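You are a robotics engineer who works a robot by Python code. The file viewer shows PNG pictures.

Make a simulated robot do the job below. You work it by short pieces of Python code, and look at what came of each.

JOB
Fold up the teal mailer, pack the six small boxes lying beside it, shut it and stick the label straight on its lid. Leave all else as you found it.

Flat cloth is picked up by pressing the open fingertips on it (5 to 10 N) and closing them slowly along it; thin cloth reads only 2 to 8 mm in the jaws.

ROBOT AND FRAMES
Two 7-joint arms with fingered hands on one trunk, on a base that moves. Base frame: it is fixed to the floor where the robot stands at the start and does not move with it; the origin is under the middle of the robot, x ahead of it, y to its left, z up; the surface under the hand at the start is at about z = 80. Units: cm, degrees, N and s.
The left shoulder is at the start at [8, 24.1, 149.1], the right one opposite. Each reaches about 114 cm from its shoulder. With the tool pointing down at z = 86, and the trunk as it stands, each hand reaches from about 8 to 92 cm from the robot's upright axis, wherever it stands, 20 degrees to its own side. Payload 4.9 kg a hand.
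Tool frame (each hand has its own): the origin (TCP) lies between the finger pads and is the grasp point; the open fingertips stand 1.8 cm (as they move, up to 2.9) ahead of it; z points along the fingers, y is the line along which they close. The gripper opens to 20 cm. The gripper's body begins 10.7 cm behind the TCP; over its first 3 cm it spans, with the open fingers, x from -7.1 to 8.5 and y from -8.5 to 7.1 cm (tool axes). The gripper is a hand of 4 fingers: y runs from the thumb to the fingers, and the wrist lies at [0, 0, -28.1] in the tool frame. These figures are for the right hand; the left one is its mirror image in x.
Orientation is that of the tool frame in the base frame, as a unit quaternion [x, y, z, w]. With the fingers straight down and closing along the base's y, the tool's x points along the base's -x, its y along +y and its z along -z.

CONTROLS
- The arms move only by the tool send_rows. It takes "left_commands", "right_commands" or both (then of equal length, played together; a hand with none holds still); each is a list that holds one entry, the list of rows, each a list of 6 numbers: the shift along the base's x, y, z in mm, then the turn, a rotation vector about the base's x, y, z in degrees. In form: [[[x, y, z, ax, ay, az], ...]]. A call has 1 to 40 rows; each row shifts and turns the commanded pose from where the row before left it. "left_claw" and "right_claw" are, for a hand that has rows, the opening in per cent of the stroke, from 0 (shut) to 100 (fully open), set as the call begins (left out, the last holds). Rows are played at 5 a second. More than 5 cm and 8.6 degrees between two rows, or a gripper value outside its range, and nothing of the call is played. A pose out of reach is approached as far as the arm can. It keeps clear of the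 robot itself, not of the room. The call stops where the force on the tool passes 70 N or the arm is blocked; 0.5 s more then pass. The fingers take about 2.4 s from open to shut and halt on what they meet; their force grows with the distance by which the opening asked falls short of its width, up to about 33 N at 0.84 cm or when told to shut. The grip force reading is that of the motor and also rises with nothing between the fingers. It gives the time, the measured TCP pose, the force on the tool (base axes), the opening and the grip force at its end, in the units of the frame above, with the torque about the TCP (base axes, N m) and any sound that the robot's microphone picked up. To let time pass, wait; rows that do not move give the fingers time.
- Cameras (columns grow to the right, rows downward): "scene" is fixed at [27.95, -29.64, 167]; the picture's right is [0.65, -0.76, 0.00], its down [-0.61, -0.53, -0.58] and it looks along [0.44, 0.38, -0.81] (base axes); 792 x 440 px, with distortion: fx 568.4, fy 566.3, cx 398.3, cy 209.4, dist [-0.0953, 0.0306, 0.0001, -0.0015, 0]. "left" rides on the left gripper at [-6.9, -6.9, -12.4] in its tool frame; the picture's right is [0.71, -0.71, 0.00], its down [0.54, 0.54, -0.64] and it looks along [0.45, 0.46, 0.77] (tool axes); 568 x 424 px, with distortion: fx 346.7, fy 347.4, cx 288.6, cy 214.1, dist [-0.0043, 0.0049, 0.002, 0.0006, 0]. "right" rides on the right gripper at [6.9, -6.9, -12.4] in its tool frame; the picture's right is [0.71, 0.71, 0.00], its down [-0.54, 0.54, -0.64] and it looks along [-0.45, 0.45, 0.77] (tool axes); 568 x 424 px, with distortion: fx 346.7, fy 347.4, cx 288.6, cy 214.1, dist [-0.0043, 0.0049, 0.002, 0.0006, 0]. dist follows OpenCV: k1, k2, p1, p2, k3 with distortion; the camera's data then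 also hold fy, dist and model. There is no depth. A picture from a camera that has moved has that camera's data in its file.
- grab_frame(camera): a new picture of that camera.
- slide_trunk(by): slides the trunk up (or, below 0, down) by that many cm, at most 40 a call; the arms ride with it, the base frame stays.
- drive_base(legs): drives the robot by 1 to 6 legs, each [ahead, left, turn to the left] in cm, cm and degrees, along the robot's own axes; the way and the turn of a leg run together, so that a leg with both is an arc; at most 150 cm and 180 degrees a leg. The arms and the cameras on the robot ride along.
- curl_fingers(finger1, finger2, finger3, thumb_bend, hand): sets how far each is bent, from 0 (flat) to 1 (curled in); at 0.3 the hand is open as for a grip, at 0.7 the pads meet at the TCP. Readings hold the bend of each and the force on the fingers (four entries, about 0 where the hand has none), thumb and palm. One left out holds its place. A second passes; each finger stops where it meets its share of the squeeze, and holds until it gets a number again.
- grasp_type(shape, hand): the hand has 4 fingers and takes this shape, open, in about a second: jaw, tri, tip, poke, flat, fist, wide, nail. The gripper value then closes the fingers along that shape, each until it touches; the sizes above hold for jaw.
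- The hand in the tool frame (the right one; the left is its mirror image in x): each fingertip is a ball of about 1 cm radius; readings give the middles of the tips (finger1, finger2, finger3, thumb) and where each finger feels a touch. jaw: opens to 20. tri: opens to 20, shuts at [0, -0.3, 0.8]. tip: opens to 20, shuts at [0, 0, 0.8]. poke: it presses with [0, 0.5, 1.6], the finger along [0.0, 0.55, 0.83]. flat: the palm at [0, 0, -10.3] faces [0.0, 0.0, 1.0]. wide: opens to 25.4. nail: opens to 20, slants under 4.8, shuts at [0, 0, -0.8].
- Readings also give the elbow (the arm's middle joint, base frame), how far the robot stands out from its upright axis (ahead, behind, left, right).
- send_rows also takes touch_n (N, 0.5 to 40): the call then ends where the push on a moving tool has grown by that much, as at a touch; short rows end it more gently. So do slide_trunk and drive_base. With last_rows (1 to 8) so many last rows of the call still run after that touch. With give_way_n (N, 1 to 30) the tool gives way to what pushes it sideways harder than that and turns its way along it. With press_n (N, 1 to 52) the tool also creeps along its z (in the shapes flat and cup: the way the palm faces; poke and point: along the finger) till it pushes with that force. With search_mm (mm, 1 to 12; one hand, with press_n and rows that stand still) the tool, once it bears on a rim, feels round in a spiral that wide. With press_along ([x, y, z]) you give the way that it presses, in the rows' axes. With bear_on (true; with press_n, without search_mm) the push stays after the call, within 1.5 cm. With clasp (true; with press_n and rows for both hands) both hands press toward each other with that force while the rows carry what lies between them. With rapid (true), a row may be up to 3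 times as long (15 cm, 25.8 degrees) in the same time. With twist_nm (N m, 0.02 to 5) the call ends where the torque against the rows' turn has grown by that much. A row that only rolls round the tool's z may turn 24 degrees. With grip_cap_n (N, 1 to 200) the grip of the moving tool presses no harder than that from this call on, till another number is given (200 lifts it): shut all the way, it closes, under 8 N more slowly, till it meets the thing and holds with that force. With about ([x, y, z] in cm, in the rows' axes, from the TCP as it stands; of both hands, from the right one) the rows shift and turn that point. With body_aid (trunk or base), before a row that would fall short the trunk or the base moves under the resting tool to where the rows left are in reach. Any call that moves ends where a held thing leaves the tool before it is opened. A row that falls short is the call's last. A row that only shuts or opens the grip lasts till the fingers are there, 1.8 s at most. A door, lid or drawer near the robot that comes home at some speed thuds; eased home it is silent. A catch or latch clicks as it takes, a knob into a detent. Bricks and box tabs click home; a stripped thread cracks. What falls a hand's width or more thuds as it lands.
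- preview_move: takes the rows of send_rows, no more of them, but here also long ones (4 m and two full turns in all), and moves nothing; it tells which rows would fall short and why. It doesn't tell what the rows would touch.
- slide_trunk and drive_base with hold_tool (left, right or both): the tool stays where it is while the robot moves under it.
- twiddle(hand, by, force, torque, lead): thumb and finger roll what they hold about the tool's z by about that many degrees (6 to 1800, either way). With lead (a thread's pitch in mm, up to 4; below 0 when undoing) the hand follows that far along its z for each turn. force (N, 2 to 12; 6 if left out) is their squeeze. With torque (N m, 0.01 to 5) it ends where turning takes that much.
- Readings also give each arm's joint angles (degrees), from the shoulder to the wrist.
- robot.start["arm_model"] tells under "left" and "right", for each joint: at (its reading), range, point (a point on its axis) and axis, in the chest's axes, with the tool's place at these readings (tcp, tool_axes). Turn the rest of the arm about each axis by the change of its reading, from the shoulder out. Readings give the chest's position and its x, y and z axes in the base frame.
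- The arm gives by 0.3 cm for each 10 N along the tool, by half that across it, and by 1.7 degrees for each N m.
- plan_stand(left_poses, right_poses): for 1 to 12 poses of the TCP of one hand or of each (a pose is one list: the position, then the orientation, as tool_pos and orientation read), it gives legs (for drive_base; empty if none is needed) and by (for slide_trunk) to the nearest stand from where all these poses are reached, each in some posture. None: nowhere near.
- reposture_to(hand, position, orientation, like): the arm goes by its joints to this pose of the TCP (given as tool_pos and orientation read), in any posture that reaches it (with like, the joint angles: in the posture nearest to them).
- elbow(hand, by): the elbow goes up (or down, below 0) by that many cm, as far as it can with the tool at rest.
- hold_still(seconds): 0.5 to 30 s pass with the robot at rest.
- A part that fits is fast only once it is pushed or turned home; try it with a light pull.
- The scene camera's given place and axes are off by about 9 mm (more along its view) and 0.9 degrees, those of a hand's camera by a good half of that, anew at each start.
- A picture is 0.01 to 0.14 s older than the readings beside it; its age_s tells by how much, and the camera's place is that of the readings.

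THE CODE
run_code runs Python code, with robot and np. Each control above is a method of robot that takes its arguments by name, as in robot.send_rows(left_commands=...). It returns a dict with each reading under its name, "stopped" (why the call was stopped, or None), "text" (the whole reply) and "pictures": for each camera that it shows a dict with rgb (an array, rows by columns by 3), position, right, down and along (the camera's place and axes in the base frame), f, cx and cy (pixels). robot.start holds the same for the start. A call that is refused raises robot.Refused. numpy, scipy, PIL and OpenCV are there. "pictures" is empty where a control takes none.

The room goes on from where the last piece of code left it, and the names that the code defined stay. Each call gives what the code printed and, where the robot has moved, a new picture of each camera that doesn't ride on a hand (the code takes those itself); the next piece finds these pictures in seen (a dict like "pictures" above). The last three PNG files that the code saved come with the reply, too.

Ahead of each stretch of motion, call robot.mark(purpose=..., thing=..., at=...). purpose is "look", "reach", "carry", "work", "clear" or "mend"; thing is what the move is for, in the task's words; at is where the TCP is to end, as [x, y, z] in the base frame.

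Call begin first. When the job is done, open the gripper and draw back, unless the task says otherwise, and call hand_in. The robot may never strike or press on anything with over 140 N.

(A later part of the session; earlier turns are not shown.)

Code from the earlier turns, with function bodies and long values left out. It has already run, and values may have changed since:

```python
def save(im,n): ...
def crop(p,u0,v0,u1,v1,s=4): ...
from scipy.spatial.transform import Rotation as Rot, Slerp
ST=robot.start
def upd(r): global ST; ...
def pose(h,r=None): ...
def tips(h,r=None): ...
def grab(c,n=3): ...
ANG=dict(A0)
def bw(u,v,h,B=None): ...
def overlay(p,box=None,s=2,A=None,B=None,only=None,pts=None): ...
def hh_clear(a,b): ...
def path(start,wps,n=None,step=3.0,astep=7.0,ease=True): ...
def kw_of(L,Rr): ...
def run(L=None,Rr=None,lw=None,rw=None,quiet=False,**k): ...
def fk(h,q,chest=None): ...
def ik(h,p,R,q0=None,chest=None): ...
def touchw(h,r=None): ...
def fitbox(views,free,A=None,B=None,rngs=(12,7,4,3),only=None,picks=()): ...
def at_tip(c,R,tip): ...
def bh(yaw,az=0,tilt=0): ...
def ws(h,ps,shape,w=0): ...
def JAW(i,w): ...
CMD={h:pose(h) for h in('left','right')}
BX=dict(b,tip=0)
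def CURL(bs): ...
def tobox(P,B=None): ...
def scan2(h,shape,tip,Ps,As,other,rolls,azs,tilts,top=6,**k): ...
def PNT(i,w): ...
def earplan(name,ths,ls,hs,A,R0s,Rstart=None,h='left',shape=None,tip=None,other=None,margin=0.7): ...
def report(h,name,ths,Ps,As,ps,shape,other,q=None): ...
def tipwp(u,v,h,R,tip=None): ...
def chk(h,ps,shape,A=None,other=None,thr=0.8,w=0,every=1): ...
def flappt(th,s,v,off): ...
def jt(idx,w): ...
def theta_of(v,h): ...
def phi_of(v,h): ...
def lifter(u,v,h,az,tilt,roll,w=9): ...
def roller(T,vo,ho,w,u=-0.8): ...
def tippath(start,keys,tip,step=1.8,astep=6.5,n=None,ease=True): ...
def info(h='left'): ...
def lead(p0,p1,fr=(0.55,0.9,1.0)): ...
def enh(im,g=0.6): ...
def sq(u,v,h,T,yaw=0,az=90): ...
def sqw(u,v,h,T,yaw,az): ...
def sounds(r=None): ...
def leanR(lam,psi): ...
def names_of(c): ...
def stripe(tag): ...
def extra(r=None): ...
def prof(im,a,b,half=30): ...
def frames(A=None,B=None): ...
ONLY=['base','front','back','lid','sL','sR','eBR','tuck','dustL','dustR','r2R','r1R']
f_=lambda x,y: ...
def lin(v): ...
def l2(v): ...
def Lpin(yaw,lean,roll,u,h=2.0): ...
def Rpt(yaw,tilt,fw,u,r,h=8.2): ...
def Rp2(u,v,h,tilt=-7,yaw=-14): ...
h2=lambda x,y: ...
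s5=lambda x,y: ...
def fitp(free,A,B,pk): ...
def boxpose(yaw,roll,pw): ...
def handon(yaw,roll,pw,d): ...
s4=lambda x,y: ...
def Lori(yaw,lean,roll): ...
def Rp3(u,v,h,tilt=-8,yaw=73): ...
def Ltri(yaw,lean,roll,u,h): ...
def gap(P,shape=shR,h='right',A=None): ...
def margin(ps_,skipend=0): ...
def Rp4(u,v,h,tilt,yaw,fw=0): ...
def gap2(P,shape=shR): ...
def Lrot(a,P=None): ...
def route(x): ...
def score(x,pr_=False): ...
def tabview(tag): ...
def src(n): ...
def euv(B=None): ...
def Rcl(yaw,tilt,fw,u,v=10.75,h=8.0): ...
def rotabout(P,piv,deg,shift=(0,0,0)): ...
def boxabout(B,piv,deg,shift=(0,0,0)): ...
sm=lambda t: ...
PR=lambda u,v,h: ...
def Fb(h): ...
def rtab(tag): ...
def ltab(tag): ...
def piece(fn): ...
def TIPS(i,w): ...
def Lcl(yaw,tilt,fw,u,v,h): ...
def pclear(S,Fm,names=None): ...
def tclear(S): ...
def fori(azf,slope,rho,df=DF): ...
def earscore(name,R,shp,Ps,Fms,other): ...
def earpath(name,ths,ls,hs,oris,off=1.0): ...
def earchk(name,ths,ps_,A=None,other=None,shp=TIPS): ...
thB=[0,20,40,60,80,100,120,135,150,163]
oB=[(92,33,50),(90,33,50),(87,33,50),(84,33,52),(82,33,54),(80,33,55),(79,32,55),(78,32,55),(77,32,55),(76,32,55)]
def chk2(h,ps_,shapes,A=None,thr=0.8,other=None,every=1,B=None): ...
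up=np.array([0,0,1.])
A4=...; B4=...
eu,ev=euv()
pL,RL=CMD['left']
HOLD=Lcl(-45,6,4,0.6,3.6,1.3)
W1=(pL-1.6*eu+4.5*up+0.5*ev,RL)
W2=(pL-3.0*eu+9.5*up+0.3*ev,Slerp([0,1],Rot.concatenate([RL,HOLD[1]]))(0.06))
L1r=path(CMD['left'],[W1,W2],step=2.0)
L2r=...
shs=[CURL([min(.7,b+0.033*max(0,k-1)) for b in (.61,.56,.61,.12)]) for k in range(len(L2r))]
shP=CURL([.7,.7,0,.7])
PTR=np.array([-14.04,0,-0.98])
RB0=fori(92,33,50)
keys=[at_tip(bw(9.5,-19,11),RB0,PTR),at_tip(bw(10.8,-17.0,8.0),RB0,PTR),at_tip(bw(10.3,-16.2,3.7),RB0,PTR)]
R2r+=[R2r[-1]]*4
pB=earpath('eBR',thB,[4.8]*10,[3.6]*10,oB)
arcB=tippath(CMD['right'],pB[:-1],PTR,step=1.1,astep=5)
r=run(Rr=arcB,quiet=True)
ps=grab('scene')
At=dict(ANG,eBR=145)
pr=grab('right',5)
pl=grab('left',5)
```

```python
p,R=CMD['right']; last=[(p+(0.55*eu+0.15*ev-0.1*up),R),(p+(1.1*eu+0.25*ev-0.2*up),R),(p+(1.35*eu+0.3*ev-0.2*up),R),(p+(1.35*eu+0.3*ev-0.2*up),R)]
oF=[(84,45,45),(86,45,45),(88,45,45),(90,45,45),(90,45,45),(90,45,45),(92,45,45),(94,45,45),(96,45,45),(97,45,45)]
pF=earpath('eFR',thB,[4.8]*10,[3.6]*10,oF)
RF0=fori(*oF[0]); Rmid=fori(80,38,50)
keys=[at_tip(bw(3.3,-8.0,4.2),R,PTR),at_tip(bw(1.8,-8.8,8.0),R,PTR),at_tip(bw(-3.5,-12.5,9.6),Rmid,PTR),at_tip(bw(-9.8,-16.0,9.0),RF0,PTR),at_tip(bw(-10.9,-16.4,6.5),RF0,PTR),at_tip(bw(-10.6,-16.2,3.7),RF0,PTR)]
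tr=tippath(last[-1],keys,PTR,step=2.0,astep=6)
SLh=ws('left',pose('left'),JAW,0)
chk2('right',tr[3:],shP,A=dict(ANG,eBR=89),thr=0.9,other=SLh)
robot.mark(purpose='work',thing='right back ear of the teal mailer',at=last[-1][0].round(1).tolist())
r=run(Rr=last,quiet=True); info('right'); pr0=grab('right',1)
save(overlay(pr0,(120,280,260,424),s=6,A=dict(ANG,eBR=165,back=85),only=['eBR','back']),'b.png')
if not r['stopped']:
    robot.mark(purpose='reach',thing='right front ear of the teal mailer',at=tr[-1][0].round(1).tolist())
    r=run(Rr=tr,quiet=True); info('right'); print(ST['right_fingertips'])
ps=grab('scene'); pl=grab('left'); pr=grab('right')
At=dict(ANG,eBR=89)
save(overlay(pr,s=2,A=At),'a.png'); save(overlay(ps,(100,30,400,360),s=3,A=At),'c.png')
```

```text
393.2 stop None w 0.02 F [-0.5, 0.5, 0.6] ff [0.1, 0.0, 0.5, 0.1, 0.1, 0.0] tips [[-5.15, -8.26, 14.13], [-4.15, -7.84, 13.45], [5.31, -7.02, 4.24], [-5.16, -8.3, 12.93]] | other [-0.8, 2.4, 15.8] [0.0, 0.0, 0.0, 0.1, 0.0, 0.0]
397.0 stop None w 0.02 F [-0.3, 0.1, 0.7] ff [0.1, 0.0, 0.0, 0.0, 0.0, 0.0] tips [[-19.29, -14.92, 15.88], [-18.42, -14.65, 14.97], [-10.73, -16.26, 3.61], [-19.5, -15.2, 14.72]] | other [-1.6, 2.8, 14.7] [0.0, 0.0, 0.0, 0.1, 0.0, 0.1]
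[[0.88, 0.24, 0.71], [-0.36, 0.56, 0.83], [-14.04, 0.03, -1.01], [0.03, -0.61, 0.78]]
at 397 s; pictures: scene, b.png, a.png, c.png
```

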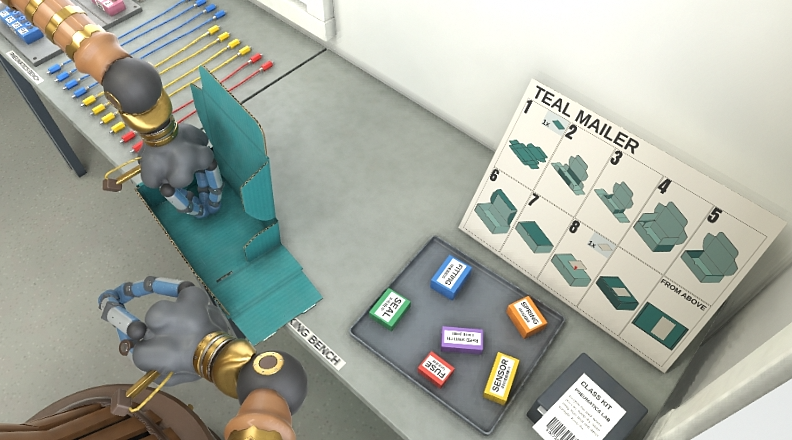

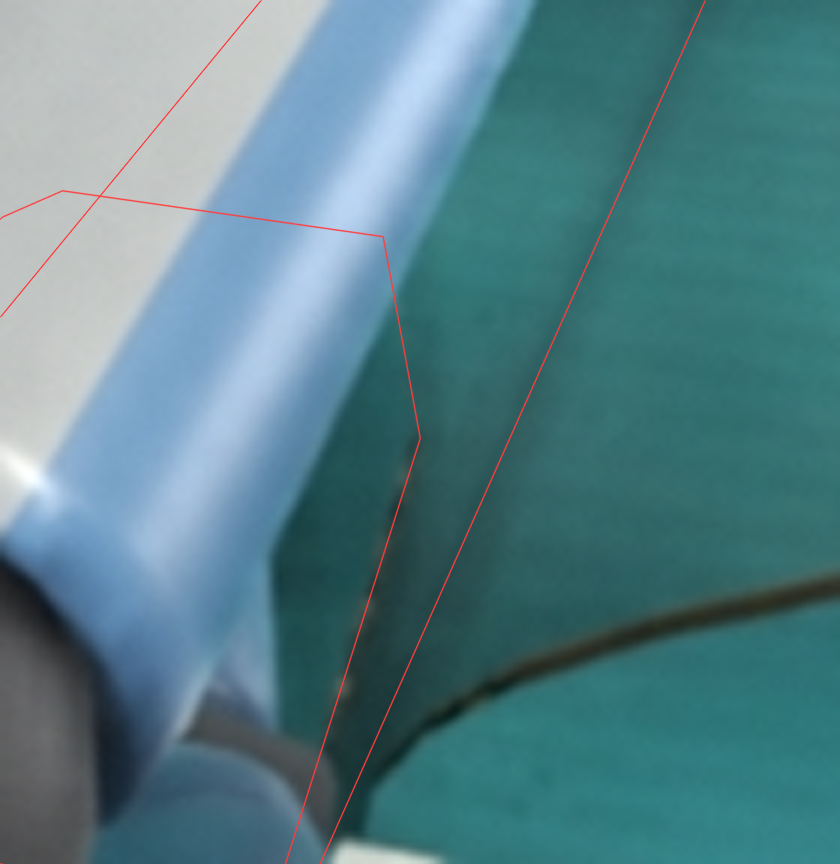

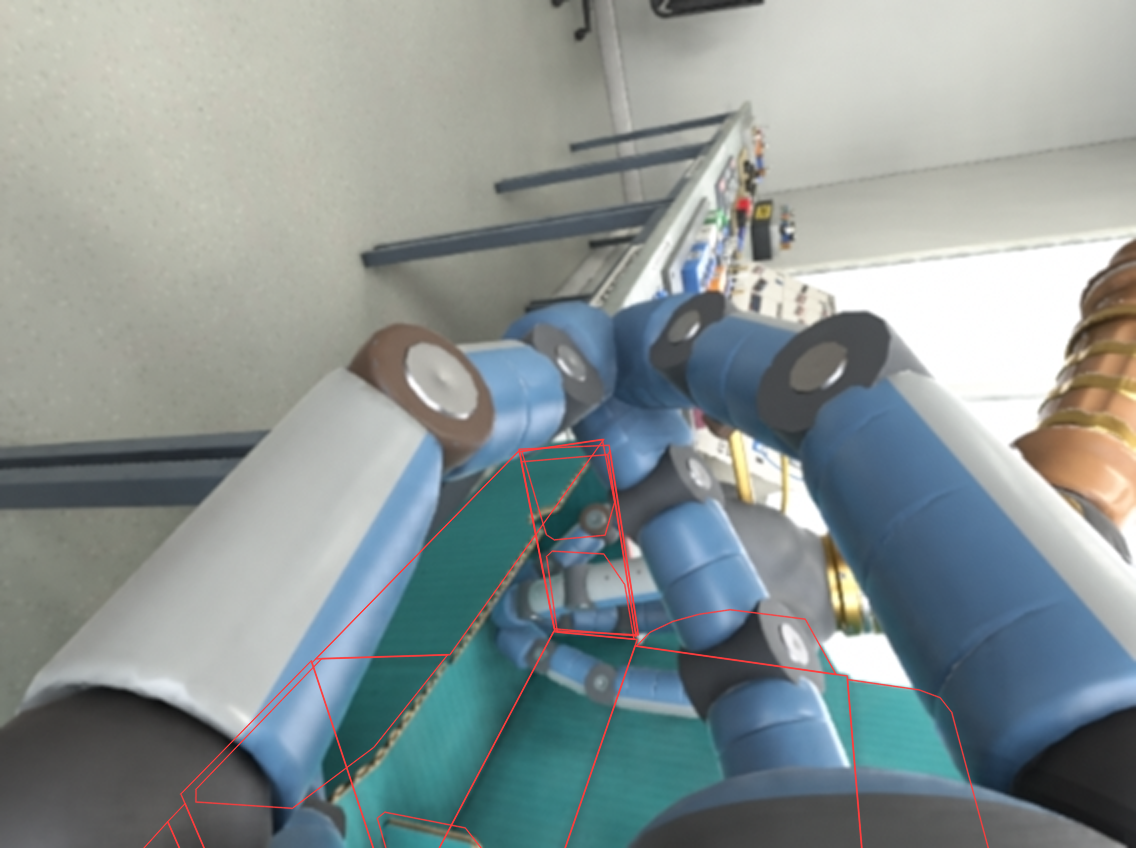

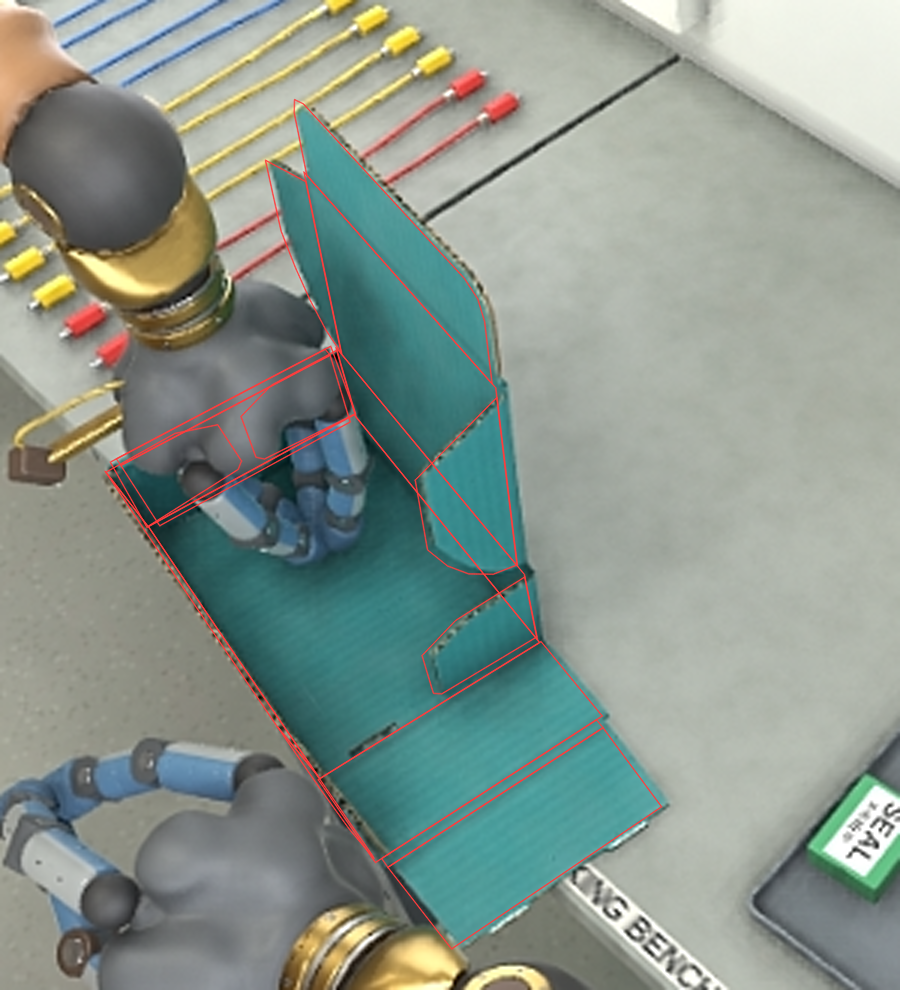

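```python
ANG.update(eBR=89); BX['x']+=0.2
pF=earpath('eFR',thB,[4.8]*10,[3.8]*10,oF)
endF=(pF[-1][0]-0.45*eu+0.05*ev,pF[-1][1])
arcF=tippath(CMD['right'],pF+[endF],PTR,step=1.1,astep=5); print(len(arcF))
robot.mark(purpose='work',thing='right front ear of the teal mailer',at=endF[0].round(1).tolist())
r=run(Rr=arcF,quiet=True); info('right'); print(ST['right_fingertips'])
ps=grab('scene'); pl=grab('left'); pr=grab('right')
At=dict(ANG,eFR=165)
save(overlay(pr,s=2,A=At),'a.png'); save(overlay(pl,s=2,A=At),'b.png'); save(overlay(ps,(100,30,400,360),s=3,A=At),'c.png')
```

```text
18
401.2 stop None w 0.02 F [0.7, 0.1, -0.5] ff [0.0, 0.0, 0.5, 0.0, 0.0, 0.1] tips [[-14.46, -7.62, 16.02], [-13.67, -7.16, 15.12], [-5.24, -6.63, 4.16], [-14.59, -7.94, 14.87]] | other [-0.7, 2.2, 14.3] [0.0, 0.1, 0.1, 0.0, 0.1, 0.0]
[[0.88, 0.24, 0.71], [-0.36, 0.56, 0.83], [-14.06, 0.74, -1.08], [0.03, -0.61, 0.78]]
at 401 s; pictures: scene, a.png, b.png, c.png
```

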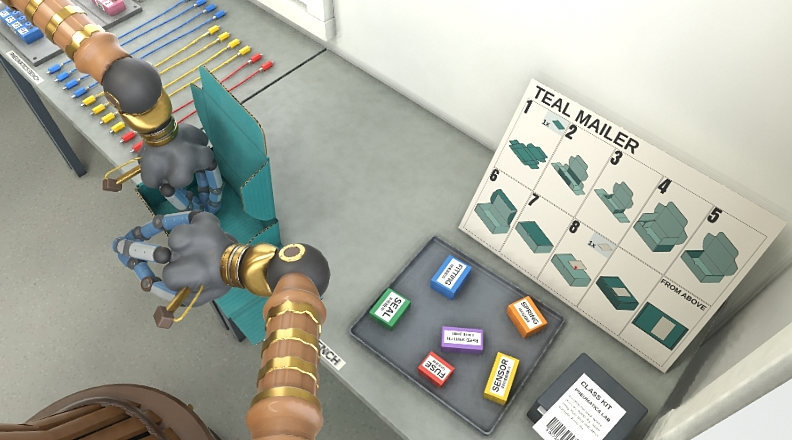

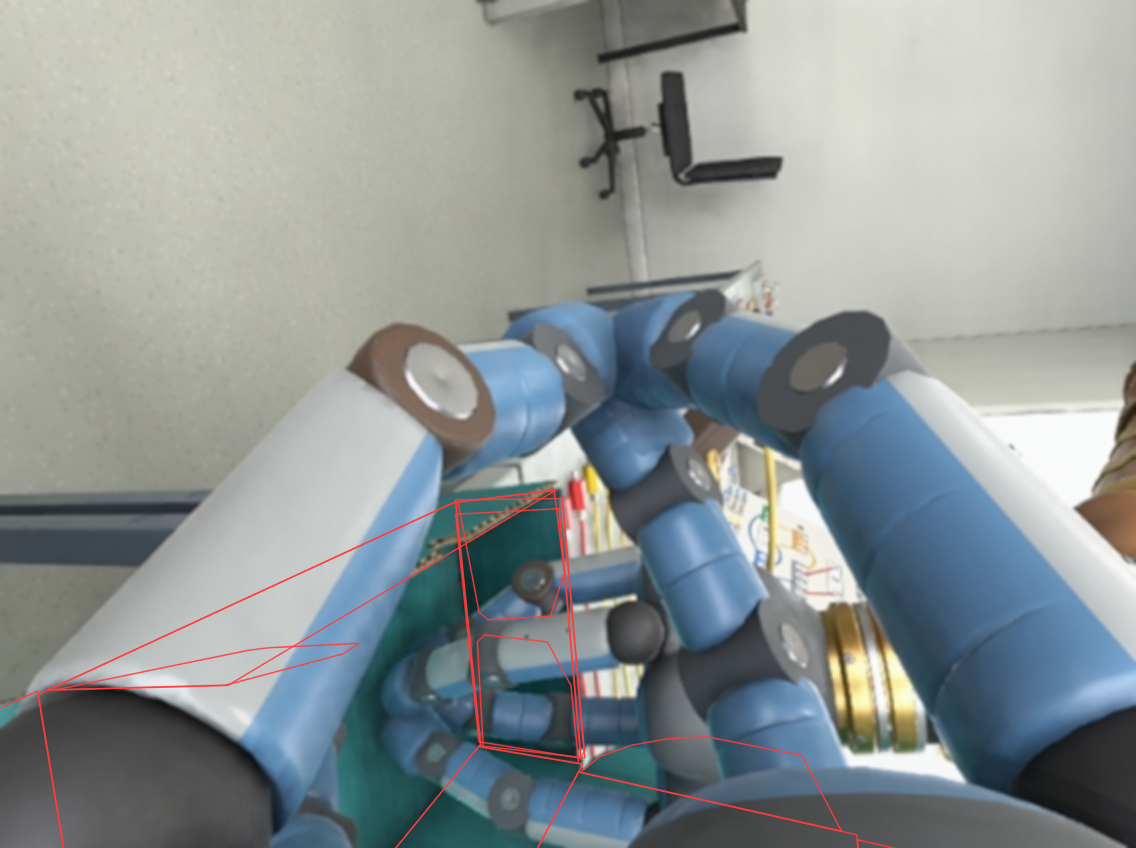

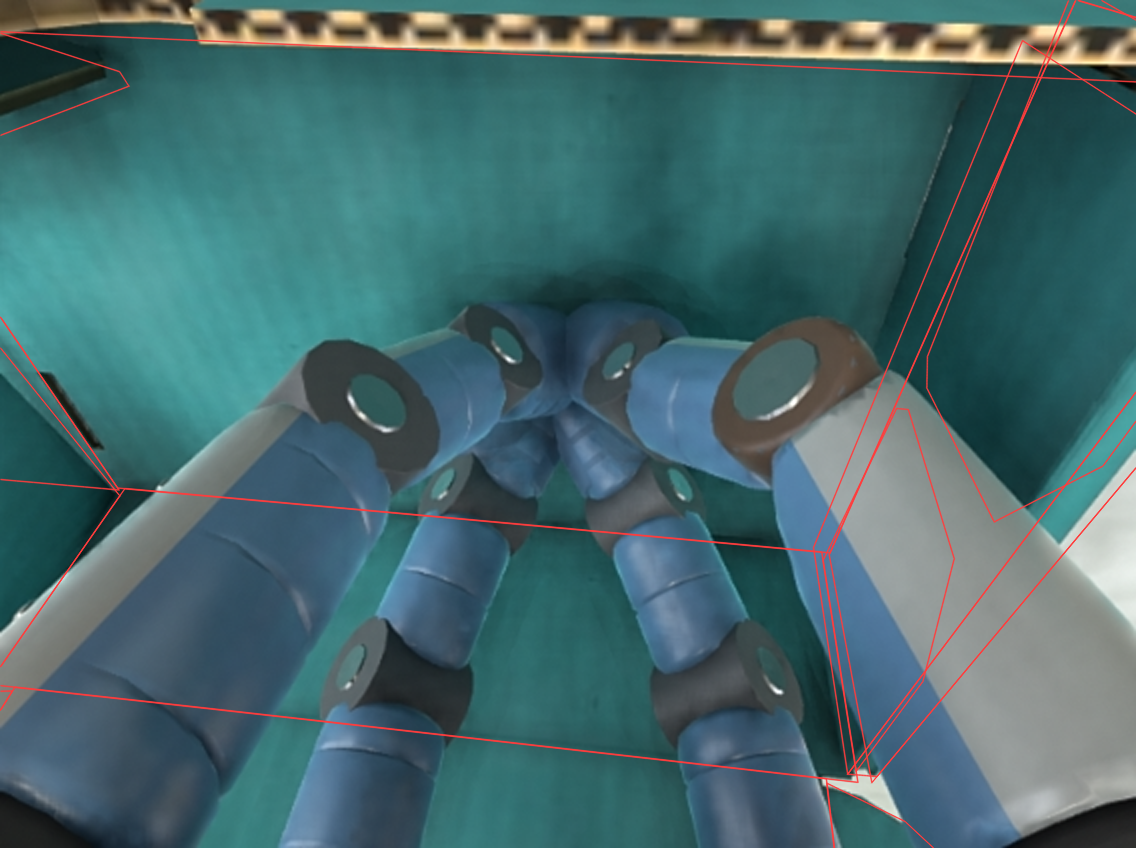

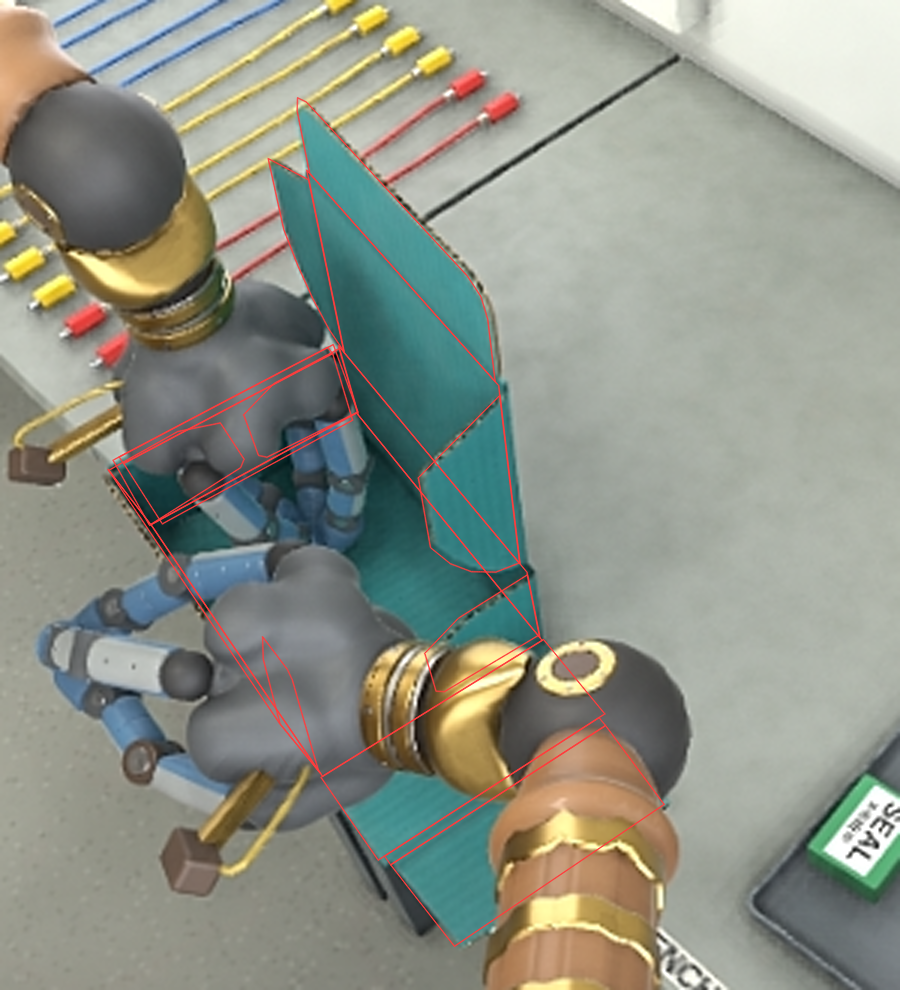

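```python
ANG.update(eFR=89,eBR=89)
AEND=dict(ANG,sR=90,r1R=65,r2R=115,dustR=86)
def thR(w): return np.array([0,-(w/2+1),.8])
def f2R(w): return np.array([0,(w/2+1),.8])
def rollR(T,u,v,h,w,az=90,roll=0):
    """right tip pinch, thumb tip at (u,v,h); fingers lean by T toward az; roll>0 lifts the back (f3) side"""
    return at_tip(bw(u,v,h),bh(az,az,T)*Rot.from_euler('z',roll,degrees=True),thR(w))
def Lpr(yaw,tilt,fw,u,v=-10.8,h=8.0):
    eu,ev=euv(); R=Rot.from_rotvec(-eu*np.radians(tilt))*Rot.from_rotvec(-ev*np.radians(fw))*bh(yaw)
    T4=np.array([[1,0,.8],[0,1,.8],[-1,0,.8],[0,-1,.8]]); d=-R.apply(T4)@ev; m=d>d.max()-0.35
    return at_tip(bw(u,v,h),R,T4[m].mean(0))
P=rollR(25,0,-12.5,1.4,0.7,roll=10); print(tobox(P[0]+P[1].apply([[14,0,-1],[-14,0,-1],[6.9,-6.9,-12.4],f2R(.7)])).round(1))
for g in (22,26,30):
  for u0 in (0,1):
    P=rollR(g,u0,-12.5,1.4,0.7); print('gamma',g,'u0',u0,ik('right',*P)[0].round(0)); chk2('right',[P],[(TIPS,.7)],A=AEND,thr=1.0)
    SRp=ws('right',P,TIPS,.7); out=[]
    for yaw in (-45,-90,0,-135):
      for tilt in (8,14,20):
        for fw in (0,6,12):
          for u in (-4,-4.8,-5.6):
            Q=Lpr(yaw,tilt,fw,u); S,lab=ws('left',Q,JAW,0); D=pclear(S,frames(AEND)); tipm=np.array([l.endswith('.2') for l in lab])
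            for k in ('r1R','r2R','sR','eFR'): D[k]=np.where(tipm,9,D[k])
            k=min(D,key=lambda k:D[k].min()); o=hh_clear((S,lab),SRp); out.append((round(min(D[k].min()+.4,o[0]),2),yaw,tilt,fw,u,k,round(D[k].min(),2),o[1:]))
    out.sort(key=lambda t:-t[0])
    for o in out[:3]+[o for o in out if o[3]<=6][:2]: print('   ',o)
```

```text
[[-13.6  -9.9   4.6]
 [ 14.  -14.3   2.6]
 [ -7.8 -21.9  11.6]
 [  0.5 -10.1   2.5]]
gamma 22 u0 0 [  62.   50. -118.  105.   53.  -60.  -26.]
0 [  0.  -11.5   2.6] {'base:f4.2': 0.5, 'dustR:body': -0.1, 'eFR:f4.2': 0.1, 'eBR:f4.2': 0.0, 'sR:f4.2': -0.2, 'r1R:f2.1': 1.0, 'r2R:f2.2': -0.3, 'table:f4.2': 0.4} 
    (np.float64(0.31), -90, 20, 12, -5.6, 'front', np.float64(0.37), ('f2.0', 'body'))
    (np.float64(0.31), 0, 20, 12, -5.6, 'front', np.float64(0.59), ('f1.0', 'body'))
    (np.float64(0.11), -90, 14, 12, -5.6, 'front', np.float64(0.48), ('f2.0', 'body'))
    (np.float64(-0.29), -90, 20, 6, -5.6, 'front', np.float64(0.58), ('f2.0', 'body'))
    (np.float64(-0.29), 0, 20, 6, -5.6, 'front', np.float64(0.63), ('f1.0', 'body'))
gamma 22 u0 1 [  60.   50. -117.  104.   54.  -59.  -26.]
0 [  1.  -11.5   2.6] {'base:f4.2': 0.5, 'dustR:body': -0.2, 'eFR:f4.2': 0.7, 'eBR:f4.2': -0.0, 'sR:f4.2': -0.2, 'r1R:f2.1': 1.0, 'r2R:f2.2': -0.3, 'table:f4.2': 0.4} 
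    (np.float64(0.49), -90, 20, 12, -4.8, 'front', np.float64(0.71), ('f2.0', 'body'))
    (np.float64(0.49), 0, 20, 12, -4.8, 'front', np.float64(1.0), ('f1.0', 'body'))
    (np.float64(0.4), -90, 20, 6, -5.6, 'front', np.float64(0.58), ('f2.1', 'f1.0'))
    (np.float64(0.4), -90, 20, 6, -5.6, 'front', np.float64(0.58), ('f2.1', 'f1.0'))
    (np.float64(0.4), 0, 20, 6, -5.6, 'front', np.float64(0.63), ('f1.1', 'f1.0'))
gamma 26 u0 0 [  65.   49. -119.  105.   55.  -57.  -30.]
0 [  0.  -11.6   2.7] {'base:f4.2': 0.5, 'dustR:body': 0.9, 'eFR:f4.2': 0.1, 'eBR:f4.2': 0.0, 'sR:f4.2': -0.2, 'r1R:f2.1': 0.6, 'r2R:f2.2': -0.4, 'table:f4.2': 0.4} 
    (np.float64(0.65), -90, 20, 12, -5.6, 'front', np.float64(0.37), ('f3.1', 'f2.0'))
    (np.float64(0.65), 0, 20, 12, -5.6, 'front', np.float64(0.59), ('f2.1', 'f2.0'))
    (np.float64(0.43), -90, 14, 12, -5.6, 'front', np.float64(0.48), ('f2.0', 'body'))
    (np.float64(0.23), -90, 20, 6, -5.6, 'front', np.float64(0.58), ('f3.1', 'f2.0'))
    (np.float64(0.23), 0, 20, 6, -5.6, 'front', np.float64(0.63), ('f2.1', 'f2.0'))
gamma 26 u0 1 [  63.   50. -118.  104.   56.  -56.  -30.]
0 [  1.  -11.6   2.7] {'base:f4.2': 0.5, 'dustR:body': 0.5, 'eFR:f4.2': 0.7, 'eBR:f4.2': -0.0, 'sR:f4.2': -0.2, 'r1R:f2.1': 0.6, 'r2R:f2.2': -0.4, 'table:f4.2': 0.4} 
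    (np.float64(0.95), -90, 20, 6, -5.6, 'front', np.float64(0.58), ('f2.1', 'f1.0'))
    (np.float64(0.95), 0, 20, 6, -5.6, 'front', np.float64(0.63), ('f1.1', 'f1.0'))
    (np.float64(0.89), 0, 20, 12, -5.6, 'front', np.float64(0.59), ('f1.1', 'f1.0'))
    (np.float64(0.95), -90, 20, 6, -5.6, 'front', np.float64(0.58), ('f2.1', 'f1.0'))
    (np.float64(0.95), 0, 20, 6, -5.6, 'front', np.float64(0.63), ('f1.1', 'f1.0'))
gamma 30 u0 0 [  68.   49. -119.  104.   58.  -53.  -35.]
0 [  0.  -11.7   2.8] {'base:f4.2': 0.5, 'eFR:f4.2': 0.1, 'eBR:f4.2': 0.0, 'sR:f4.2': -0.2, 'r1R:f2.1': 0.3, 'r2R:f2.2': -0.4, 'table:f4.2': 0.4} 
    (np.float64(0.84), -45, 20, 12, -5.6, 'front', np.float64(0.65), ('f2.0', 'body'))
    (np.float64(0.75), -90, 14, 12, -5.6, 'front', np.float64(0.48), ('f3.1', 'f2.0'))
    (np.float64(0.75), 0, 14, 12, -5.6, 'front', np.float64(0.64), ('f2.1', 'f2.0'))
    (np.float64(0.65), -45, 20, 6, -5.6, 'front', np.float64(0.81), ('f2.0', 'f2.0'))
    (np.float64(0.65), -135, 20, 6, -5.6, 'front', np.float64(0.51), ('f3.0', 'f2.0'))
gamma 30 u0 1 [  66.   49. -119.  103.   60.  -53.  -35.]
0 [  1.  -11.7   2.8] {'base:f4.2': 0.5, 'dustR:f2.0': 0.7, 'eFR:f4.2': 0.7, 'eBR:f4.2': -0.0, 'sR:f4.2': -0.2, 'r1R:f2.1': 0.3, 'r2R:f2.2': -0.4, 'table:f4.2': 0.4} 
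    (np.float64(1.09), -90, 14, 6, -5.6, 'front', np.float64(0.69), ('f2.0', 'body'))
    (np.float64(1.09), 0, 14, 6, -5.6, 'front', np.float64(0.69), ('f1.0', 'body'))
    (np.float64(1.05), -45, 20, 12, -5.6, 'front', np.float64(0.65), ('f2.0', 'body'))
    (np.float64(1.09), -90, 14, 6, -5.6, 'front', np.float64(0.69), ('f2.0', 'body'))
    (np.float64(1.09), 0, 14, 6, -5.6, 'front', np.float64(0.69), ('f1.0', 'body'))
at 401 s; pictures: none, as the robot has not moved
```

```python
WR=5.5
KI=[(62,-3.5,-29.8,4.0,80,-14),(60,-3.5,-28.4,-0.7,80,-14),(60,-3.5,-26.4,-1.9,80,-14),(60,-3.4,-23.8,-1.9,80,-14)]
KL=[(64,-3.3,-23.7,-0.5,80,-12),(72,-3,-23.4,2.0,81,-9),(80,-2.3,-22.8,4.5,83,-5),(86,-1.5,-21.5,7.1,85,-2),(90,-0.7,-18.7,8.5,87,0),(91,0,-15.5,8.8,89,0),(91,0.4,-13.3,8.8,90,0),(91,0.6,-12.6,8.5,90,0)]
kp=lambda k,w=WR:rollR(k[0],k[1],k[2],k[3],w,k[4],k[5])
SLh=ws('left',pose('left'),JAW,0)
# exit from the ear
p,R=CMD['right']
ex=[at_tip(bw(-3.4,-8.2,4.3),R,PTR),at_tip(bw(-2.5,-9.5,8.2),R,PTR),at_tip(bw(-2.0,-15,10.5),R,PTR)]
pre=rollR(66,-4,-30.5,9.5,WR,80,-20)
ex1=tippath(CMD['right'],ex,PTR,step=2.2,ease=False)
ex2=path(ex1[-1],[pre],step=3,astep=7.5)
print(tobox(ex1[-1][0]),tobox(pre[0]),len(ex1),len(ex2))
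print('exit'); chk2('right',ex1[3:]+ex2,shP,thr=1.2,other=SLh)
print('open there'); chk2('right',[pre],[(TIPS,20)],thr=1.5)
dn=tippath(pre,[kp(k) for k in KI],thR(WR),step=1.5); print('down',len(dn))
chk2('right',dn,[(TIPS,max(WR,20-1.66*k)) for k in range(len(dn))],thr=1.0)
upp=tippath(kp(KI[-1]),[kp(k) for k in KL],thR(WR),step=1.6); print('up',len(upp))
As=[dict(ANG,sR=theta_of(*tobox(s[0]+s[1].apply(thR(WR)))[1:])) for s in upp]
chk2('right',upp,[(TIPS,WR)]*len(upp),A=As,thr=1.0,other=SLh)
q=None
for s in [pre,dn[-1],upp[5],upp[10],upp[-1]]:
    q,e=ik('right',*s,q0=q); print(q.round(0),round(e,1),fk('right',q)[2][3].round(0),(s[0]+s[1].apply([0,0,-28.1])).round(0))
```

```text
[ -9.9  -16.25  22.08] [ -5.14 -29.59  13.04] 6 13
exit
open there
down 13
8 [ -4.2 -26.6   2.3] {'table:f3.1': 0.6} 
9 [ -4.2 -25.4   1.7] {'table:f3.1': 0.5} 
10 [ -4.2 -24.2   1.7] {'r2R:f4.2': 0.9} 
11 [ -4.1 -23.1   1.7] {'r2R:f4.2': 0.8} 
12 [ -4.1 -22.5   1.7] {'r2R:f4.2': 0.8} 
up 15
0 [ -4.  -22.6   2.5] {'r2R:f4.2': 0.1} 
1 [ -3.8 -22.8   3.9] {'r2R:f4.2': -0.1} 
2 [ -3.6 -22.9   5.4] {'r2R:f4.2': -0.1} 
3 [ -3.2 -23.    6.8] {'r2R:f4.2': -0.1} 
4 [ -2.7 -22.9   8.1] {'r2R:f4.2': -0.1} 
5 [ -2.3 -22.7   9.4] {'r2R:f4.2': -0.1} 
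6 [ -1.8 -22.2  10.6] {'r2R:f4.2': -0.1} 
7 [ -1.4 -21.5  11.4] {'r2R:f4.2': -0.1} 
8 [ -1.  -20.3  12. ] {'r2R:f4.2': -0.1} 
9 [ -0.6 -19.1  12.3] {'r2R:f4.2': -0.1} 
10 [ -0.3 -17.8  12.5] {'r2R:f4.2': -0.1} 
11 [ -0.  -16.4  12.5] {'r2R:f4.2': -0.1} 
12 [  0.2 -15.   12.5] {'r1R:f4.2': 0.9, 'r2R:f4.2': -0.1} 
13 [  0.5 -14.   12.5] {'r1R:f4.2': 0.6, 'r2R:f4.2': -0.1} 
14 [  0.6 -13.5  12.2] {'sR:f4.2': 0.9, 'r1R:f4.2': 0.4, 'r2R:f4.2': -0.1} 
[ 107.   58. -131.  106.  122.  -45. -119.] 0.0 [ -3. -29. 123.] [ 33. -18. 105.]
[  96.   51. -136.   96.  116.  -34. -112.] 0.0 [  4. -25. 118.] [ 35. -10.  96.]
[ 101.   43. -127.   87.  134.  -59. -120.] 0.0 [  3. -21. 114.] [ 38. -14.  93.]
[  93.   38. -121.   82.  139.  -65. -118.] 0.0 [  7. -18. 113.] [ 42. -10.  92.]
[  87.   35. -118.   80.  138.  -64. -117.] 0.0 [ 10. -17. 112.] [45. -6. 92.]
at 401 s; pictures: none, as the robot has not moved
```

```python
KI=[(62,-3.5,-29.8,4.0,80,-20),(60,-3.5,-28.4,-0.7,80,-19),(60,-3.5,-26.4,-1.9,80,-18),(60,-3.4,-23.8,-1.9,80,-16)]
ex2=path(ex1[-1],[pre],step=3,astep=7.8)
dn=tippath(pre,[kp(k) for k in KI],thR(WR),step=1.5)
r=robot.preview_move(**kw_of(None,ex1+ex2+dn)); print(r['text'][:300])
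if 'every row is in reach' in r['text']:
    robot.mark(purpose='reach',thing='right side wall of the teal mailer',at=dn[-1][0].round(1).tolist())
    r=run(Rr=ex1+ex2,quiet=True); info('right')
    if not r['stopped']:
        r=upd(robot.grasp_type(shape='tip',hand='right')); print(ST['right_fingertips'],ST['right_shape'])
ps=grab('scene'); pl=grab('left'); pr=grab('right')
A4,B4=fitbox([ps,pl,pr],['x','y','yaw','front','back','lid','eBR','eFR','sR'],ANG,BX,rngs=(8,6,4,3),only=ONLY+['eFR'])
save(overlay(pr,s=2,A=A4,B=B4),'a.png'); save(overlay(pl,s=2,A=A4,B=B4),'b.png'); save(overlay(ps,(100,30,400,360),s=3,A=A4,B=B4),'c.png')
```

```text
every row is in reach
right fingertips at the last pose, as now bent (base frame): [[42.5, 14.1, 81.3], [43.8, 14.1, 81.8], [56.2, 10.0, 86.2], [43.5, 13.5, 80.7]]
405.5 stop None w 0.02 F [1.5, -0.2, -0.1] ff [0.0, 0.1, 0.0, 0.0, 0.1, 0.1] tips [[-6.05, -28.79, 12.56], [-4.94, -28.58, 13.17], [7.93, -30.92, 17.71], [-5.0, -29.13, 12.07]] | other [-1.2, 2.0, 15.0] [0.1, 0.1, 0.0, 0.0, 0.1, 0.0]
[[14.09, 0.01, -0.88], [0.04, 10.52, 0.97], [-14.53, -0.02, -1.37], [0.02, -10.25, 1.04]] tip
{'x': (50.86, 0.05), 'y': (34.47, 0.06), 'yaw': (-8.45, 0.13), 'front': (86.98, 0.53), 'back': (83.65, 1.1), 'lid': (0.95, 1.4), 'eBR': (89.0, 100.0), 'eFR': (97.88, 18.29), 'sR': (0.72, 0.17)} [95, 2, 62] med 0.37
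at 407 s; pictures: scene, a.png, b.png, c.png
```

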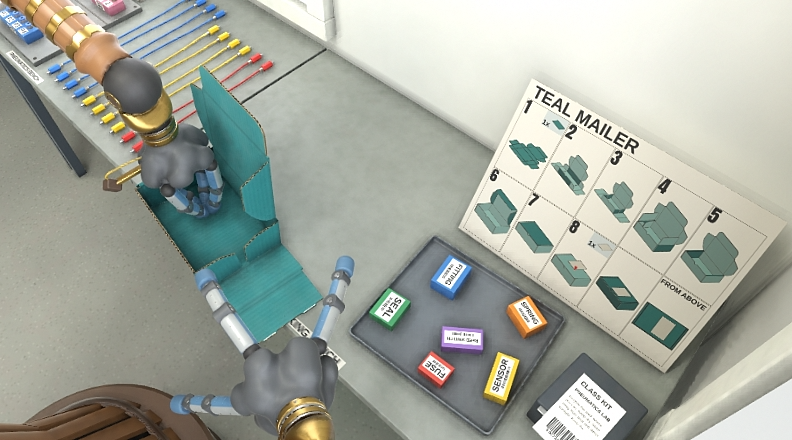

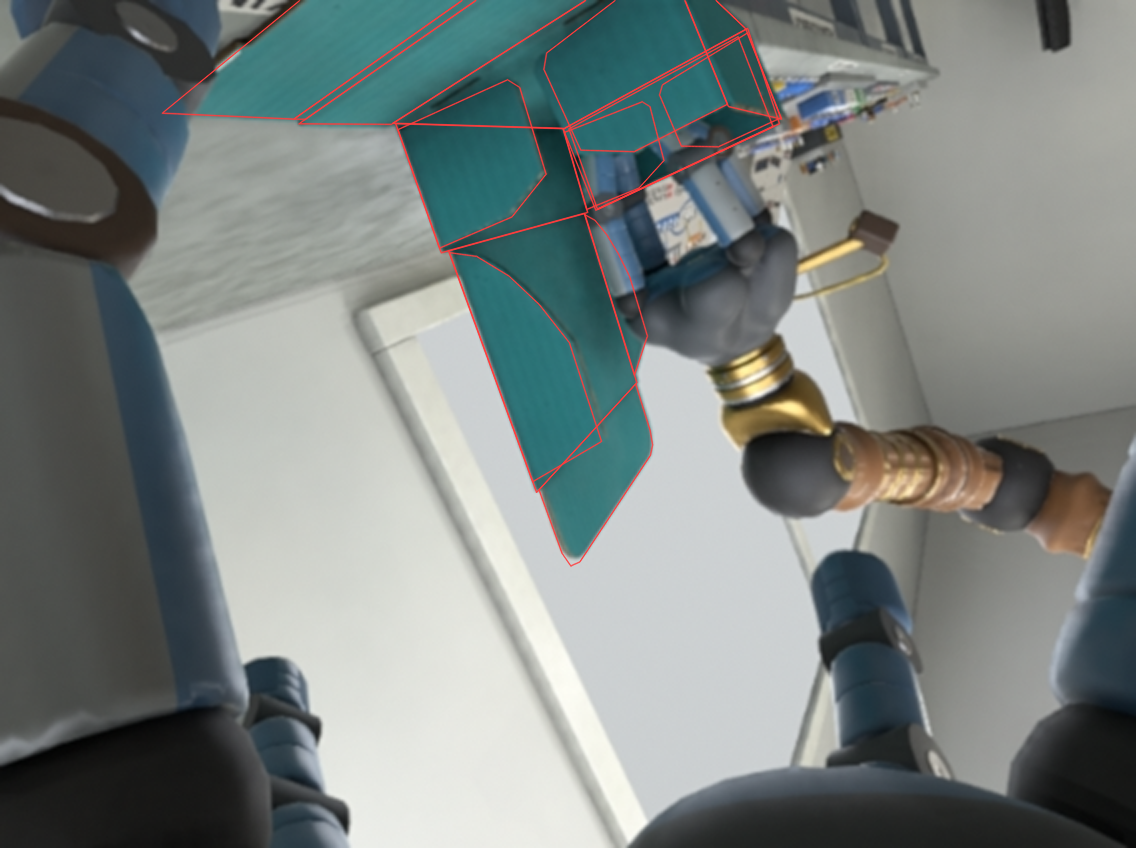

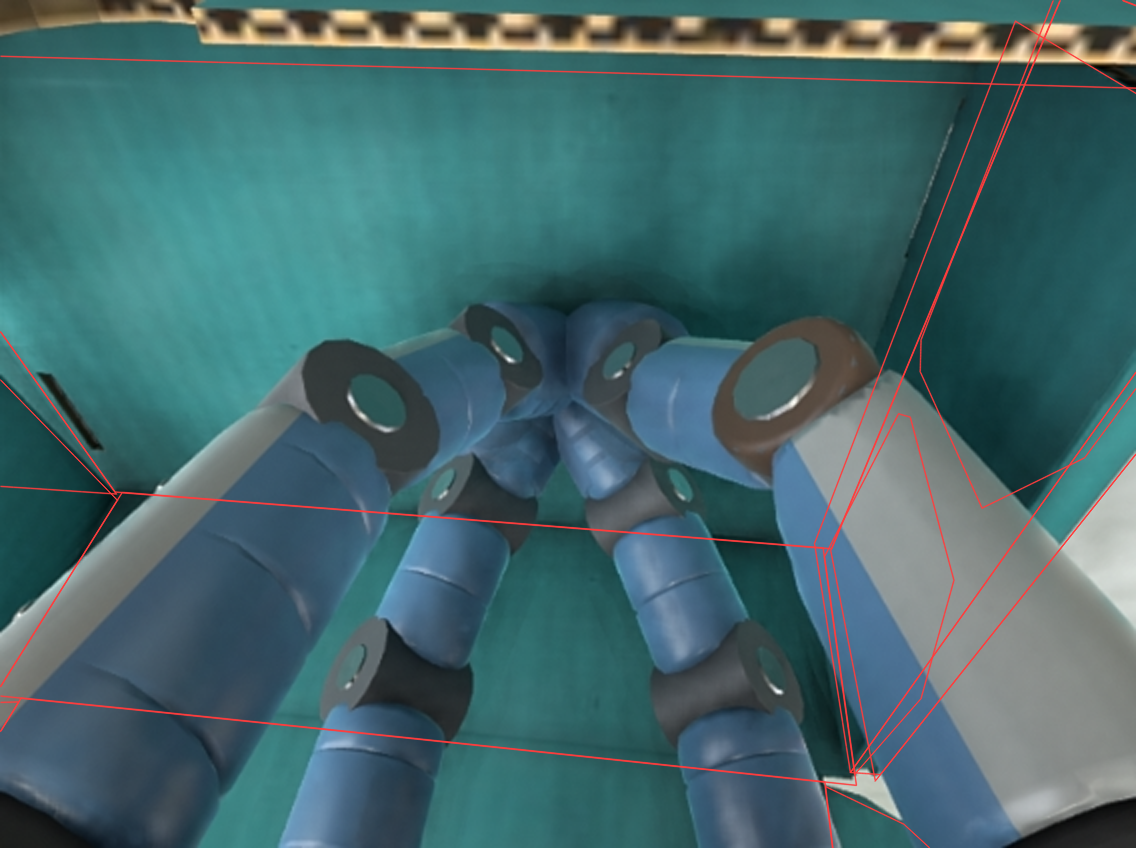

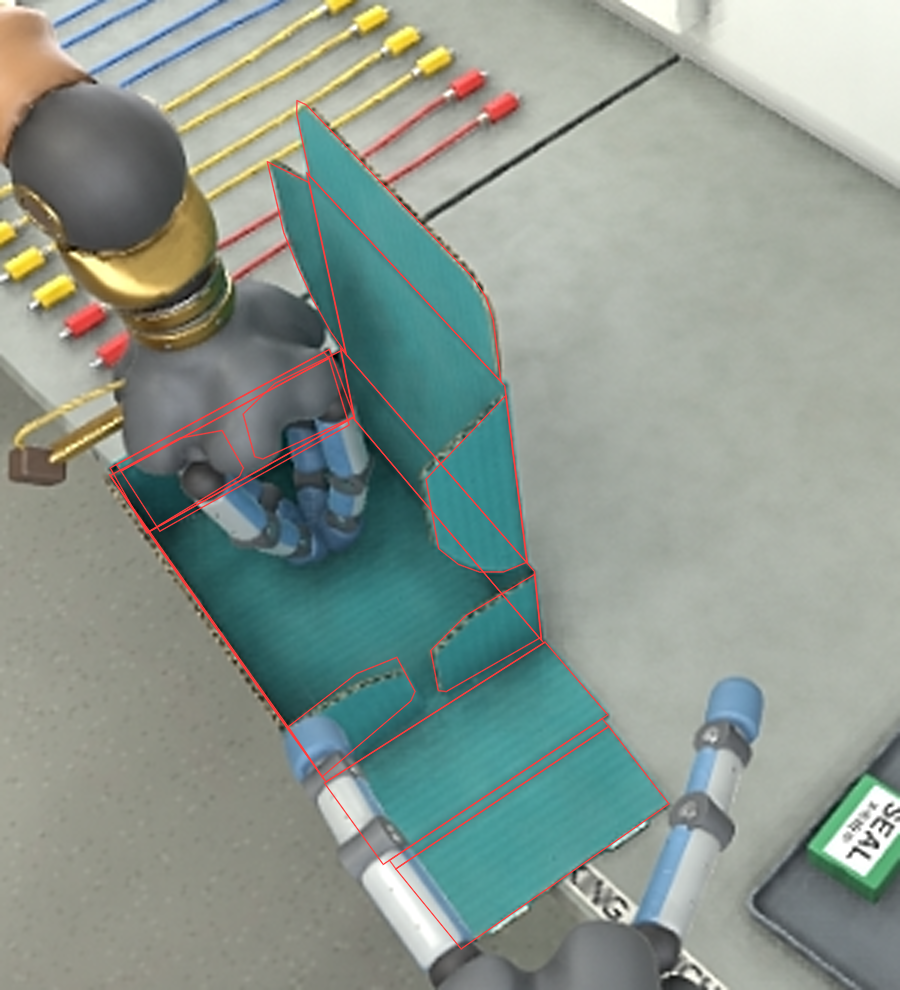

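```python
BX.update(x=B4['x'],y=34.55,yaw=-8.6); ANG.update(front=85.5,back=84.5,lid=0,eFR=90,dustR=80); eu,ev=euv()
dn=tippath(CMD['right'],[kp(k) for k in KI],thR(WR),step=1.4)
upp=tippath(kp(KI[-1]),[kp(k) for k in KL],thR(WR),step=1.5)
chk2('right',dn,[(TIPS,max(WR,19-1.66*k)) for k in range(len(dn))],thr=0.7)
robot.mark(purpose='reach',thing='right side wall of the teal mailer',at=dn[-1][0].round(1).tolist())
r=run(Rr=dn,rw=WR+0.3,quiet=True); info('right')
good=not r['stopped'] and max(ST['right_finger forces'])<1.0 and tobox(tips('right'))[3,2]<-1.2
if good:
    robot.mark(purpose='work',thing='right side wall of the teal mailer',at=upp[-1][0].round(1).tolist())
    r=run(Rr=upp,quiet=True); info('right'); print(ST['right_fingertips'])
ps=grab('scene'); pl=grab('left'); pr=grab('right'); At=dict(ANG,sR=89 if good else 0)
save(overlay(pr,s=2,A=At),'a.png'); save(overlay(pl,s=2,A=At),'b.png'); save(overlay(ps,(100,30,400,360),s=3,A=At),'c.png')
```

```text
409.9 stop None w 5.76 F [-0.7, -0.6, 0.3] ff [0.1, 0.1, 0.0, 0.0, 0.0, 0.1] tips [[-18.54, -23.19, -1.47], [-4.72, -19.93, 4.25], [9.7, -24.29, 5.59], [-3.41, -23.98, -2.06]] | other [-1.1, 3.6, 14.8] [0.0, 0.0, 0.0, 0.0, 0.0, 0.1]
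413.6 stop None w 5.91 F [-1.2, -1.2, -0.1] ff [0.0, 0.1, 0.0, 0.0, 1.1, 0.1] tips [[-14.01, -14.68, 12.16], [0.65, -12.71, 16.07], [15.11, -14.83, 12.19], [0.57, -12.59, 8.34]] | other [-0.3, 2.8, 15.3] [0.0, 0.1, 0.0, 0.0, 0.0, 0.1]
[[14.57, -0.02, -1.22], [-0.1, 3.84, 0.84], [-14.56, -0.04, -1.29], [0.0, -3.89, 0.85]]
at 414 s; pictures: scene, a.png, b.png, c.png
```

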